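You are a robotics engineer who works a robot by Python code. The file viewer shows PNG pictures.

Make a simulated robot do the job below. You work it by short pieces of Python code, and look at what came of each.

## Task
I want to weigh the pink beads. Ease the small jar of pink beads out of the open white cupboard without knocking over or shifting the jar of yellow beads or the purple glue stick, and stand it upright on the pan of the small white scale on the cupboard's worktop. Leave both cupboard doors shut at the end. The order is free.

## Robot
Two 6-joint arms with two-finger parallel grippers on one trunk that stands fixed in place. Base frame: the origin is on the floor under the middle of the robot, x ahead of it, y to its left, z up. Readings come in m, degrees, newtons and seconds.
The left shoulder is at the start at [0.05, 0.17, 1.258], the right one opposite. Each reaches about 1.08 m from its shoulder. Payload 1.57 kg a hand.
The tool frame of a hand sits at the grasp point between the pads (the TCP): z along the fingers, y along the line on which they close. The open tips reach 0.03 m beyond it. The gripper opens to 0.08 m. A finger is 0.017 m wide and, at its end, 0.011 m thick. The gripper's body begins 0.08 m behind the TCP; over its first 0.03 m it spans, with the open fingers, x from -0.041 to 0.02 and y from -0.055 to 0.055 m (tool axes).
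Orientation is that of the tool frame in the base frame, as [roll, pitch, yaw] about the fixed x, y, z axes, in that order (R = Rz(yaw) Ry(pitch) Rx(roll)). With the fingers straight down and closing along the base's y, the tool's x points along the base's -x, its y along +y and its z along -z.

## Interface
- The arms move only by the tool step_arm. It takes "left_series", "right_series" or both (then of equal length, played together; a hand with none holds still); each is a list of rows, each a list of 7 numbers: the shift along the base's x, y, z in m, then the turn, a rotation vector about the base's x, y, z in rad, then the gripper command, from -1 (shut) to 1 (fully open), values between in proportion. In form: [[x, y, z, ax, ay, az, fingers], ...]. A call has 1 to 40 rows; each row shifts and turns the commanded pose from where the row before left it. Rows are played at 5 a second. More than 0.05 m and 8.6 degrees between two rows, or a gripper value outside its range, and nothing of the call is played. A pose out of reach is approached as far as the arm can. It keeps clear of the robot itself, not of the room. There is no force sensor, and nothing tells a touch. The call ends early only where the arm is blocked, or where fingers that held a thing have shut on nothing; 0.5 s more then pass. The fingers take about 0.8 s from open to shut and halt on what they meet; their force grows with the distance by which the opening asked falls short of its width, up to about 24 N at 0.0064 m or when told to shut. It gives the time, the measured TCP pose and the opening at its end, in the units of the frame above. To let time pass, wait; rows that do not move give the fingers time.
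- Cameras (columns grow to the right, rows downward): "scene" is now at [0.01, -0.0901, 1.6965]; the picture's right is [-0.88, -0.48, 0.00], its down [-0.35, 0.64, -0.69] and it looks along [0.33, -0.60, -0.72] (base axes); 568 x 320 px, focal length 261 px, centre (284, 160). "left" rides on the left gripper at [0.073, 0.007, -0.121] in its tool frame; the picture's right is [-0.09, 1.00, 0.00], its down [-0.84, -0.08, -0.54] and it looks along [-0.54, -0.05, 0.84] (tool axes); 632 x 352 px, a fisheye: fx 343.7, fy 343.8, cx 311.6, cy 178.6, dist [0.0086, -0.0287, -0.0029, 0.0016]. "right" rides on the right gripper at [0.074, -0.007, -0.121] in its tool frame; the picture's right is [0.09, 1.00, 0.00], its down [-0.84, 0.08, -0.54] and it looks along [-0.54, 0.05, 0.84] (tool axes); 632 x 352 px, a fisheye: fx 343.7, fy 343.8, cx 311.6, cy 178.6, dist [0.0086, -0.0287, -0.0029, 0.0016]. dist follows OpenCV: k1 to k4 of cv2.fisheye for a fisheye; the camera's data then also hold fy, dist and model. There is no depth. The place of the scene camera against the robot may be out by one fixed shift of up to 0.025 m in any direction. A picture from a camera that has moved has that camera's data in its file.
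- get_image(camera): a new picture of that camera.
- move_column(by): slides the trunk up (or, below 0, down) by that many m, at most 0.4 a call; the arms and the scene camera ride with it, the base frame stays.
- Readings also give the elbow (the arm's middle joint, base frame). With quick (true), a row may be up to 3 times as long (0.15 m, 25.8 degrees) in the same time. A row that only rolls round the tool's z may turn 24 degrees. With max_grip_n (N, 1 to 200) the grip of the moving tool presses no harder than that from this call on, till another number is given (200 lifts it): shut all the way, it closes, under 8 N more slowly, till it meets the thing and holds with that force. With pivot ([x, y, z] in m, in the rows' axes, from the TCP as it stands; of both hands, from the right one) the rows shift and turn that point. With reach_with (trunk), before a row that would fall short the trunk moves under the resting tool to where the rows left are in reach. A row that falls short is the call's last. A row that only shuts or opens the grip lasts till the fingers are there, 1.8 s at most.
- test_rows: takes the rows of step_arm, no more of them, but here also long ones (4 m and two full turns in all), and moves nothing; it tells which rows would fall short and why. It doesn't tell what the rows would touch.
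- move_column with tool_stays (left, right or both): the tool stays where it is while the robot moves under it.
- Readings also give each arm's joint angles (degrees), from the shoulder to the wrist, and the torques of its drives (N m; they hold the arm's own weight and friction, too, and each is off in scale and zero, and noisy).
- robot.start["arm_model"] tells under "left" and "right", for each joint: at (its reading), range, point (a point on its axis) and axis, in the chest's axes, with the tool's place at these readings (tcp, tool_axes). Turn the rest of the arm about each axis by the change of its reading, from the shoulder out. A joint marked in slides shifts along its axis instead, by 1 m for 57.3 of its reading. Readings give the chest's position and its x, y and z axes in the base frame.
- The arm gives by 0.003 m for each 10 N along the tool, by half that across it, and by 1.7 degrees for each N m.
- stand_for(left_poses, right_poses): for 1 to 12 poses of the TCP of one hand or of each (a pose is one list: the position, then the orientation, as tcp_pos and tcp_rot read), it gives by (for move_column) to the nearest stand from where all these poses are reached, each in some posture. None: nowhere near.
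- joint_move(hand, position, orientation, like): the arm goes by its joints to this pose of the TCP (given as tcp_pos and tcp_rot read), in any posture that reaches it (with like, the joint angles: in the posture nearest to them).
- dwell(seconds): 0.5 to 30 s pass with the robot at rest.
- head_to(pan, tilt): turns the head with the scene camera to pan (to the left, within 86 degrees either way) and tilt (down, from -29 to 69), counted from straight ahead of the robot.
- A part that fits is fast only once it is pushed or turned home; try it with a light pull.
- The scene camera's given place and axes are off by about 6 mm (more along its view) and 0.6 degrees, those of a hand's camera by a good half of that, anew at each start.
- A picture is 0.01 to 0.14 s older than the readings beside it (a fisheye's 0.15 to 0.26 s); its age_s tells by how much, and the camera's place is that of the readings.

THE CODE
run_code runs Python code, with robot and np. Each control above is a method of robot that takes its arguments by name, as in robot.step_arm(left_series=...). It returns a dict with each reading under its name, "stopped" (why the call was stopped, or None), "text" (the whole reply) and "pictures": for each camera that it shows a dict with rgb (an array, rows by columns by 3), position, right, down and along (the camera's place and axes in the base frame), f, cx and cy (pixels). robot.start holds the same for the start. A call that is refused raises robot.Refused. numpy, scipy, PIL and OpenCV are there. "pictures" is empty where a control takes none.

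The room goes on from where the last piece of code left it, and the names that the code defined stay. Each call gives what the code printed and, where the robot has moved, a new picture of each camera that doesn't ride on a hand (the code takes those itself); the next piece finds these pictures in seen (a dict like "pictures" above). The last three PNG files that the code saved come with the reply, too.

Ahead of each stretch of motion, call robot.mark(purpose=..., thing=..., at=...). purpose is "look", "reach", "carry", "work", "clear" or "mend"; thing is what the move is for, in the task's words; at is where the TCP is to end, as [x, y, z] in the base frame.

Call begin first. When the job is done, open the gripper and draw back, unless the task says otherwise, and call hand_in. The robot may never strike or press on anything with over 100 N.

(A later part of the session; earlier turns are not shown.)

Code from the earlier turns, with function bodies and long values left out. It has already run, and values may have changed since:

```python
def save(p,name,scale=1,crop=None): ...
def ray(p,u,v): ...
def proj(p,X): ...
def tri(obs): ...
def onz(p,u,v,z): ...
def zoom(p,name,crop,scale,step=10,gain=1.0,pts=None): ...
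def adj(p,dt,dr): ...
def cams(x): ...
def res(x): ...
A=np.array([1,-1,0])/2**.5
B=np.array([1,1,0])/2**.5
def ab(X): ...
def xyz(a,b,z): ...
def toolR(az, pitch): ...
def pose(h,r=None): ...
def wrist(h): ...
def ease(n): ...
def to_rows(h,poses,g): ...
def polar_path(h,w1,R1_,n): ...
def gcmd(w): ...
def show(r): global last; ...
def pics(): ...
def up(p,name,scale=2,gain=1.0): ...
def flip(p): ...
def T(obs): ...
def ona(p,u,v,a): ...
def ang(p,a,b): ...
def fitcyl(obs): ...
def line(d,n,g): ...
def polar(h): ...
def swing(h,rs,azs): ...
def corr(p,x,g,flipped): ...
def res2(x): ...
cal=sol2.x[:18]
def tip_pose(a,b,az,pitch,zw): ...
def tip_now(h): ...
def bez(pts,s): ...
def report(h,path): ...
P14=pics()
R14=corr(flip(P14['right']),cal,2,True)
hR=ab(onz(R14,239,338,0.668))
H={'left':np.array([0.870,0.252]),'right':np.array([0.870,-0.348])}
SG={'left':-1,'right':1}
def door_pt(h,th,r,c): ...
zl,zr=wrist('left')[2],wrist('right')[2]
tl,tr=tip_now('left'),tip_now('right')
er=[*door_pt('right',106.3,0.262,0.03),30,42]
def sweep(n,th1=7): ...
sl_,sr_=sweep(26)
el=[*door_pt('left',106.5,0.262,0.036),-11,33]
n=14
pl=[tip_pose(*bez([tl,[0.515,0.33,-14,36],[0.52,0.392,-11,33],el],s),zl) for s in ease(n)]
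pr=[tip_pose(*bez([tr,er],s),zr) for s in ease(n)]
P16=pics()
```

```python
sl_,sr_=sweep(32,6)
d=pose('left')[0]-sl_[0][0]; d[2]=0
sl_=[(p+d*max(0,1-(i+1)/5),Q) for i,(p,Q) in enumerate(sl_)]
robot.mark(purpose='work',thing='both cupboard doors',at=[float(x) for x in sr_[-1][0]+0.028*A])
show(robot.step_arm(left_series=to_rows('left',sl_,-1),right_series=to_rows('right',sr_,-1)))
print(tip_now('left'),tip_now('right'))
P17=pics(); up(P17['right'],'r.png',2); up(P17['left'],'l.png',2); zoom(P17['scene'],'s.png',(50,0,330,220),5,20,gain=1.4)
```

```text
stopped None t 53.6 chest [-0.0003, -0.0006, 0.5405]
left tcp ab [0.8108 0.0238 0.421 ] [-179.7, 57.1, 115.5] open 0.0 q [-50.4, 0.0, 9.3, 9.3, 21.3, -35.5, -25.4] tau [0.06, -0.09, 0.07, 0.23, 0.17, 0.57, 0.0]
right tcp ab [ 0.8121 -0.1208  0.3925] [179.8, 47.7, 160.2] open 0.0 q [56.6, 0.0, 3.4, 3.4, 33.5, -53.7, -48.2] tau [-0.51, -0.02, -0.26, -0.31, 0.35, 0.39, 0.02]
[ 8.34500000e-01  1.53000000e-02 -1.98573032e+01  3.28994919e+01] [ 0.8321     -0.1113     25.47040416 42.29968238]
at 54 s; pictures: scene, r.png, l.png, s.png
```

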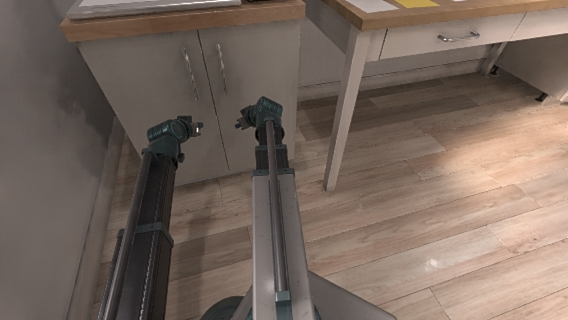

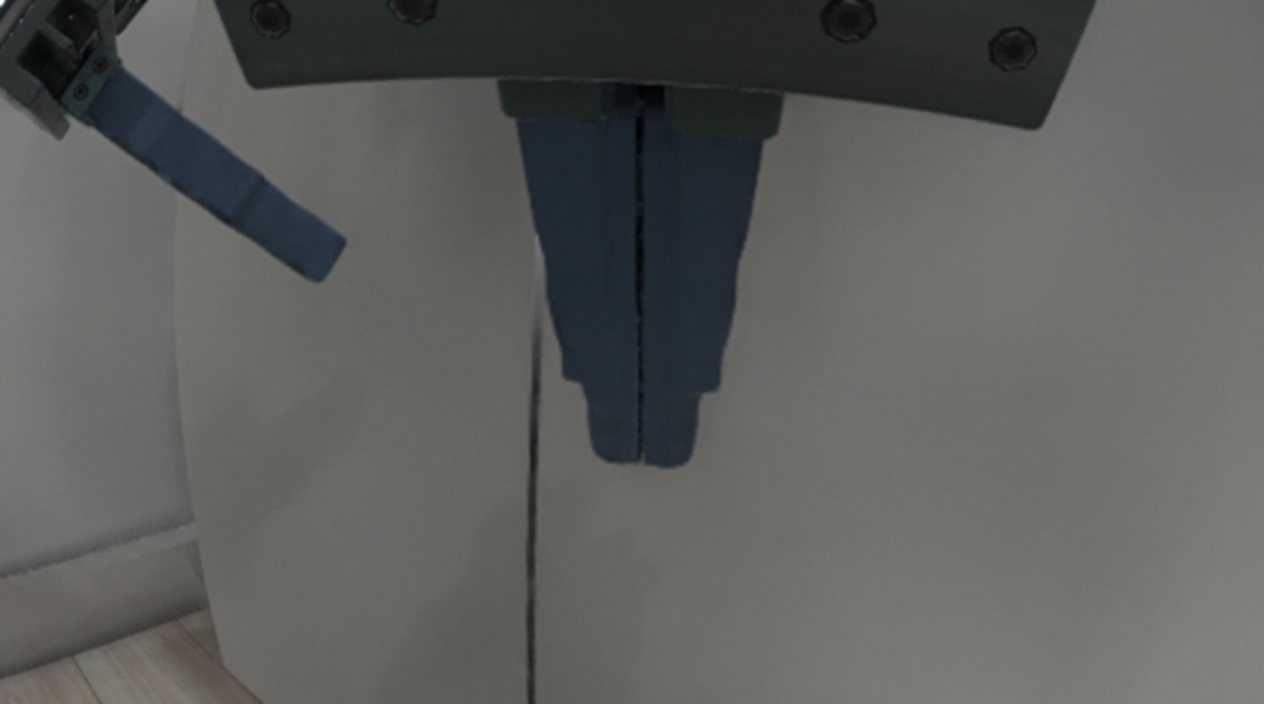

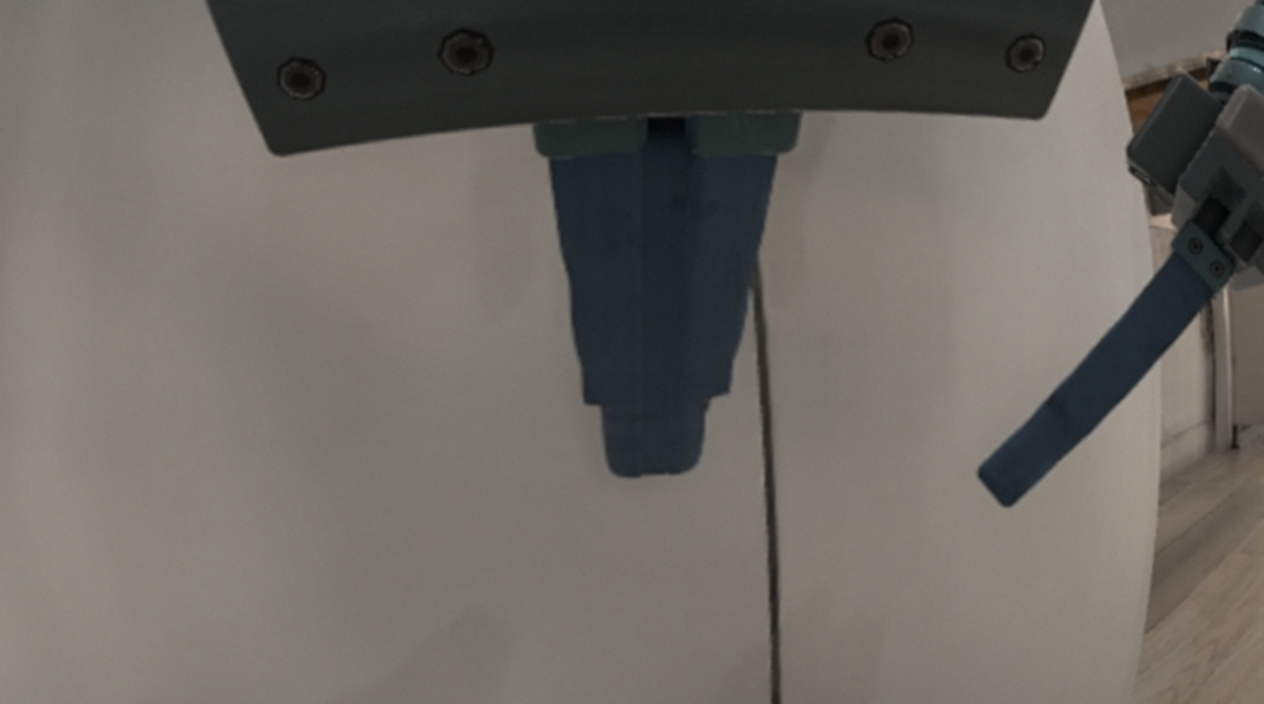

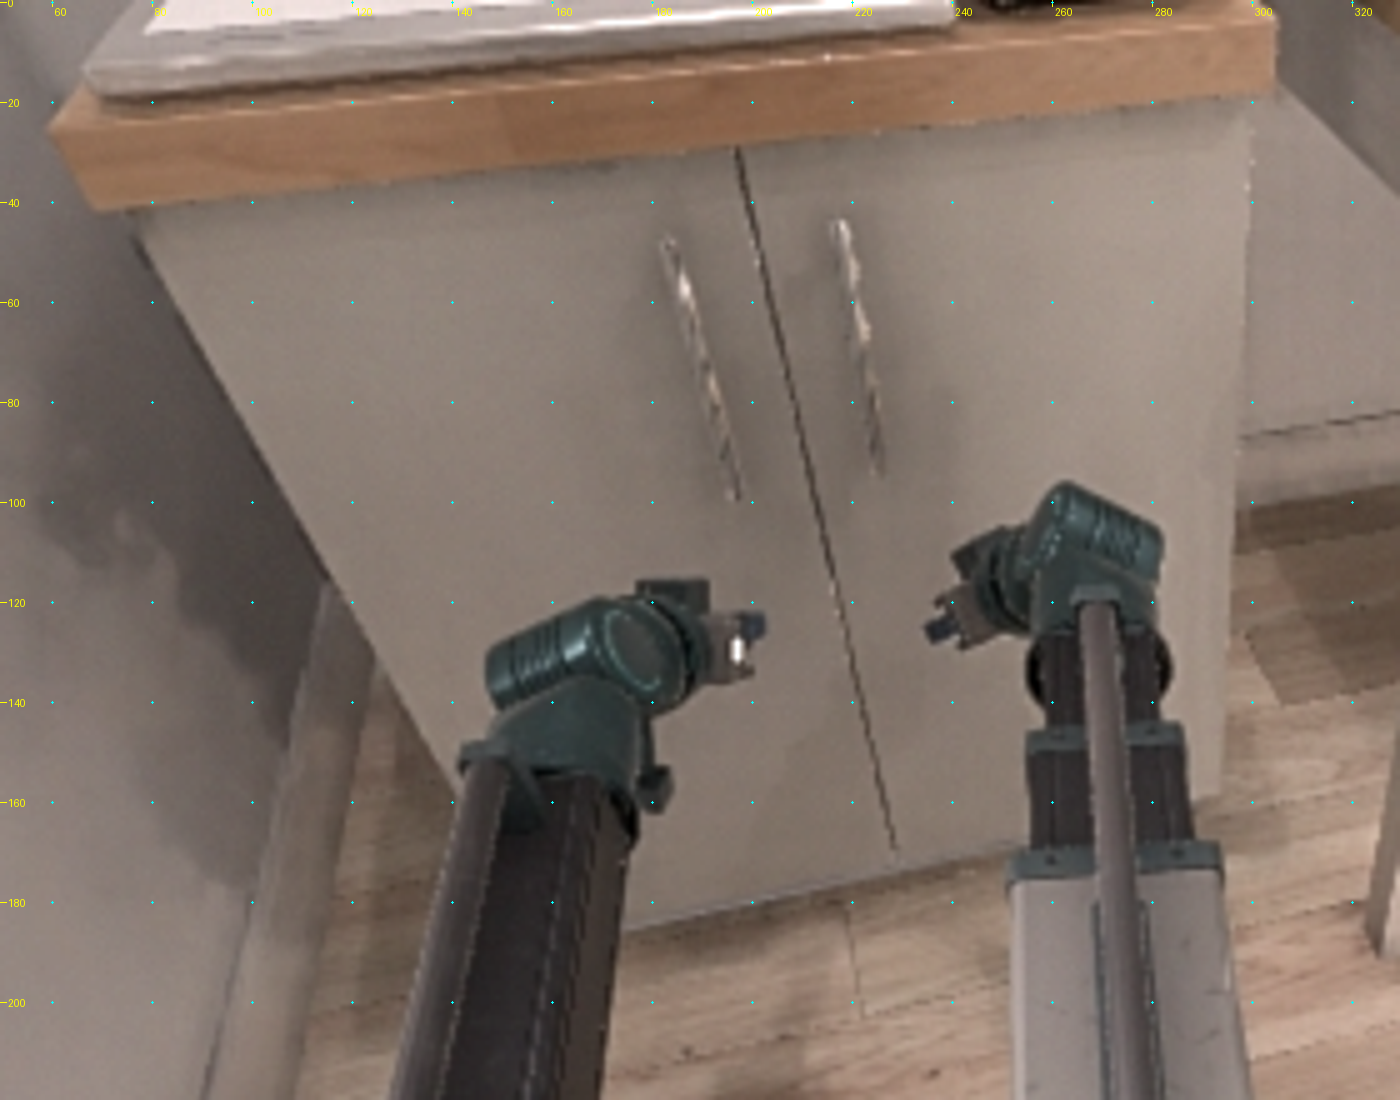

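```python
P18=pics()
L17=corr(flip(P18['left']),cal,1,True); R17=corr(flip(P18['right']),cal,2,True); S17=corr(P18['scene'],cal,0,False)
def vline(obs):
    M=[];y=[]
    for p,u,v in obs:
        o,d=ray(p,u,v); n=np.array([-(d@B),d@A]); n/=np.linalg.norm(n); M.append(n); y.append(n@ab(o)[:2])
    return np.linalg.lstsq(np.array(M),np.array(y),rcond=None)[0].round(4)
def dark(p,v,u0,u1): return u0+int(np.argmin(p['rgb'][v-1:v+2,u0:u1].mean((0,2))))
print('seam',vline([(R17,dark(R17,v,250,285),v) for v in(250,300,340)]+[(L17,dark(L17,v,370,400),v) for v in(250,300,340)]))
for p,u,v,b in[(R17,88,170,0.251),(L17,579,230,-0.347)]:
    o,d=ray(p,u,v); print('hinge edge',ab(o+d*(b-o@B)/(d@B)))
print('bottom edge',[ab(onz(S17,u,v,0.08)) for u,v in[(175,185.3),(200,180),(229.5,173.3),(252,168.3),(293.5,159.3)]])
print('handles',ab(onz(S17,183,47.5,0.668)),ab(onz(S17,217.5,44.3,0.668)))
```

```text
seam [ 0.8768 -0.0458]
hinge edge [0.8718 0.251  0.341 ]
hinge edge [ 0.8737 -0.347   0.3321]
bottom edge [array([0.8673, 0.1892, 0.08  ]), array([0.8668, 0.0831, 0.08  ]), array([ 0.8689, -0.0477,  0.08  ]), array([ 0.8698, -0.1516,  0.08  ]), array([ 0.8703, -0.3531,  0.08  ])]
handles [ 8.373e-01 -1.000e-04  6.680e-01] [ 0.8323 -0.0943  0.668 ]
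at 54 s; pictures: none, as the robot has not moved
```

```python
dl,dr=xyz(-0.09,0.035,0),xyz(-0.09,-0.04,0)
robot.mark(purpose='clear',thing='both cupboard doors',at=[float(x) for x in pose('right')[0]+dr])
show(robot.step_arm(left_series=line(dl,7,1),right_series=line(dr,7,1)))
robot.mark(purpose='look',thing='small jar of pink beads on the scale',at=[float(x) for x in pose('right')[0]])
r=robot.head_to(pan=-61.4,tilt=31)
P19=pics(); save(P19['scene'],'s.png',4,(60,0,380,290))
```

```text
stopped None t 56.0 chest [-0.0004, -0.0005, 0.5405]
left tcp ab [0.72   0.0578 0.4215] [-179.7, 57.1, 115.6] open 0.0801 q [-48.2, 0.0, 6.7, 6.7, 24.1, -36.4, -28.8] tau [-0.07, -0.08, 0.01, 0.12, 0.26, 0.6, -0.02]
right tcp ab [ 0.7219 -0.1596  0.3925] [180.0, 47.8, 160.3] open 0.0797 q [64.1, 0.0, 1.2, 1.2, 37.7, -57.9, -55.6] tau [-0.3, -0.01, -0.06, -0.13, 0.51, 0.39, -0.02]
at 57 s; pictures: scene, s.png
```

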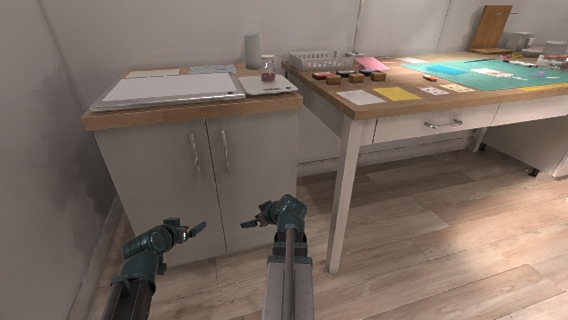

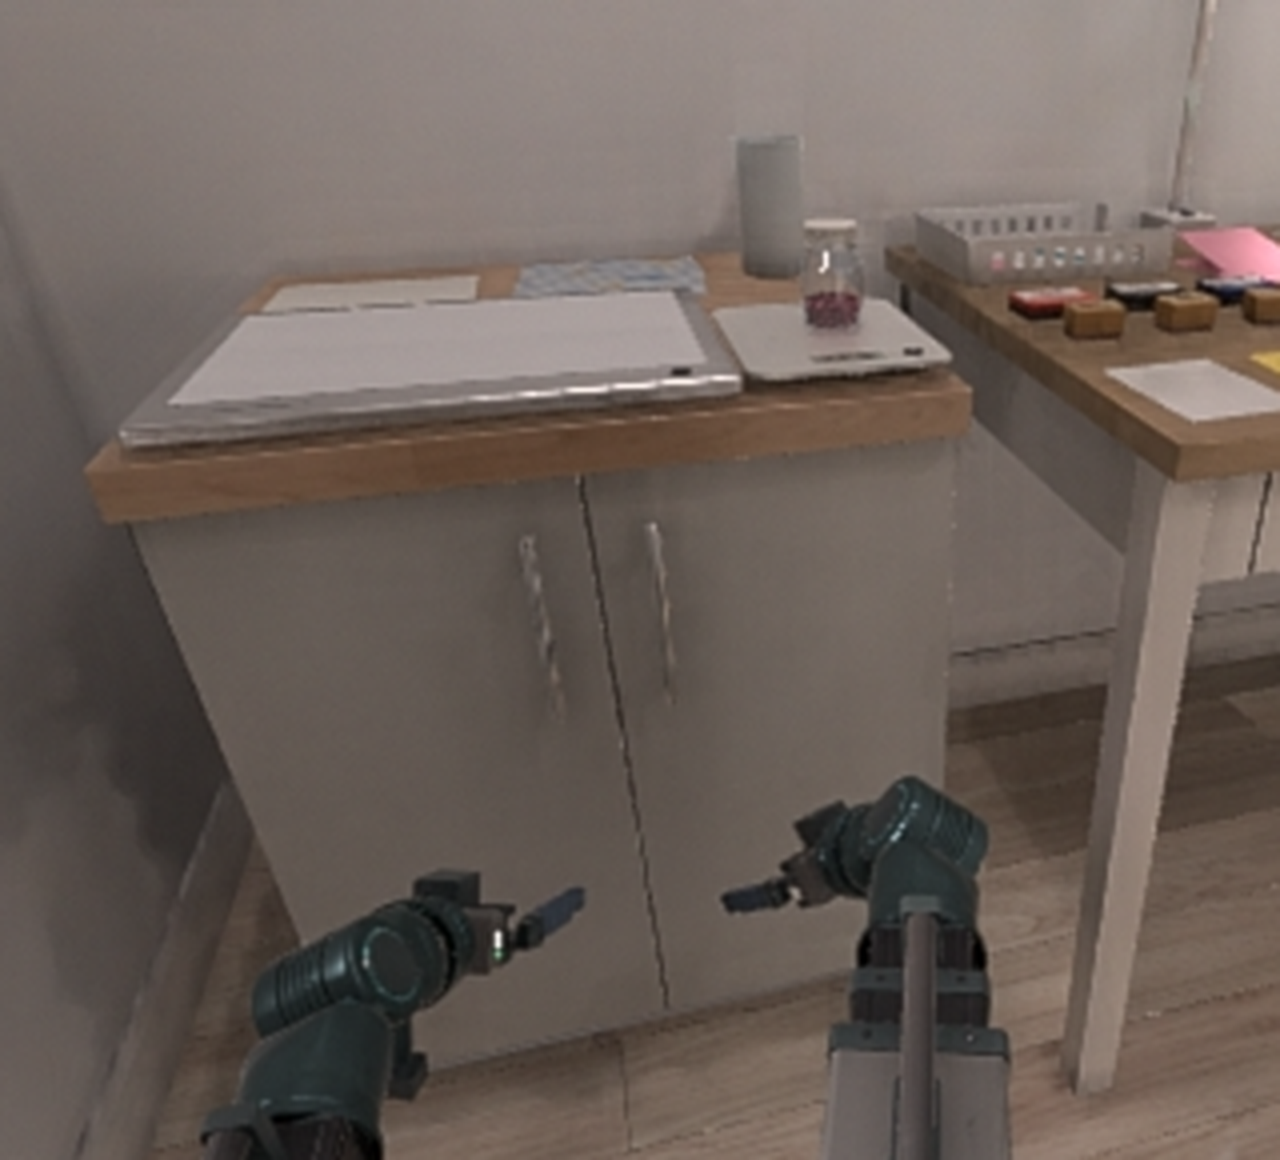

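Request:
hand_in()

```text
Handed in.
```

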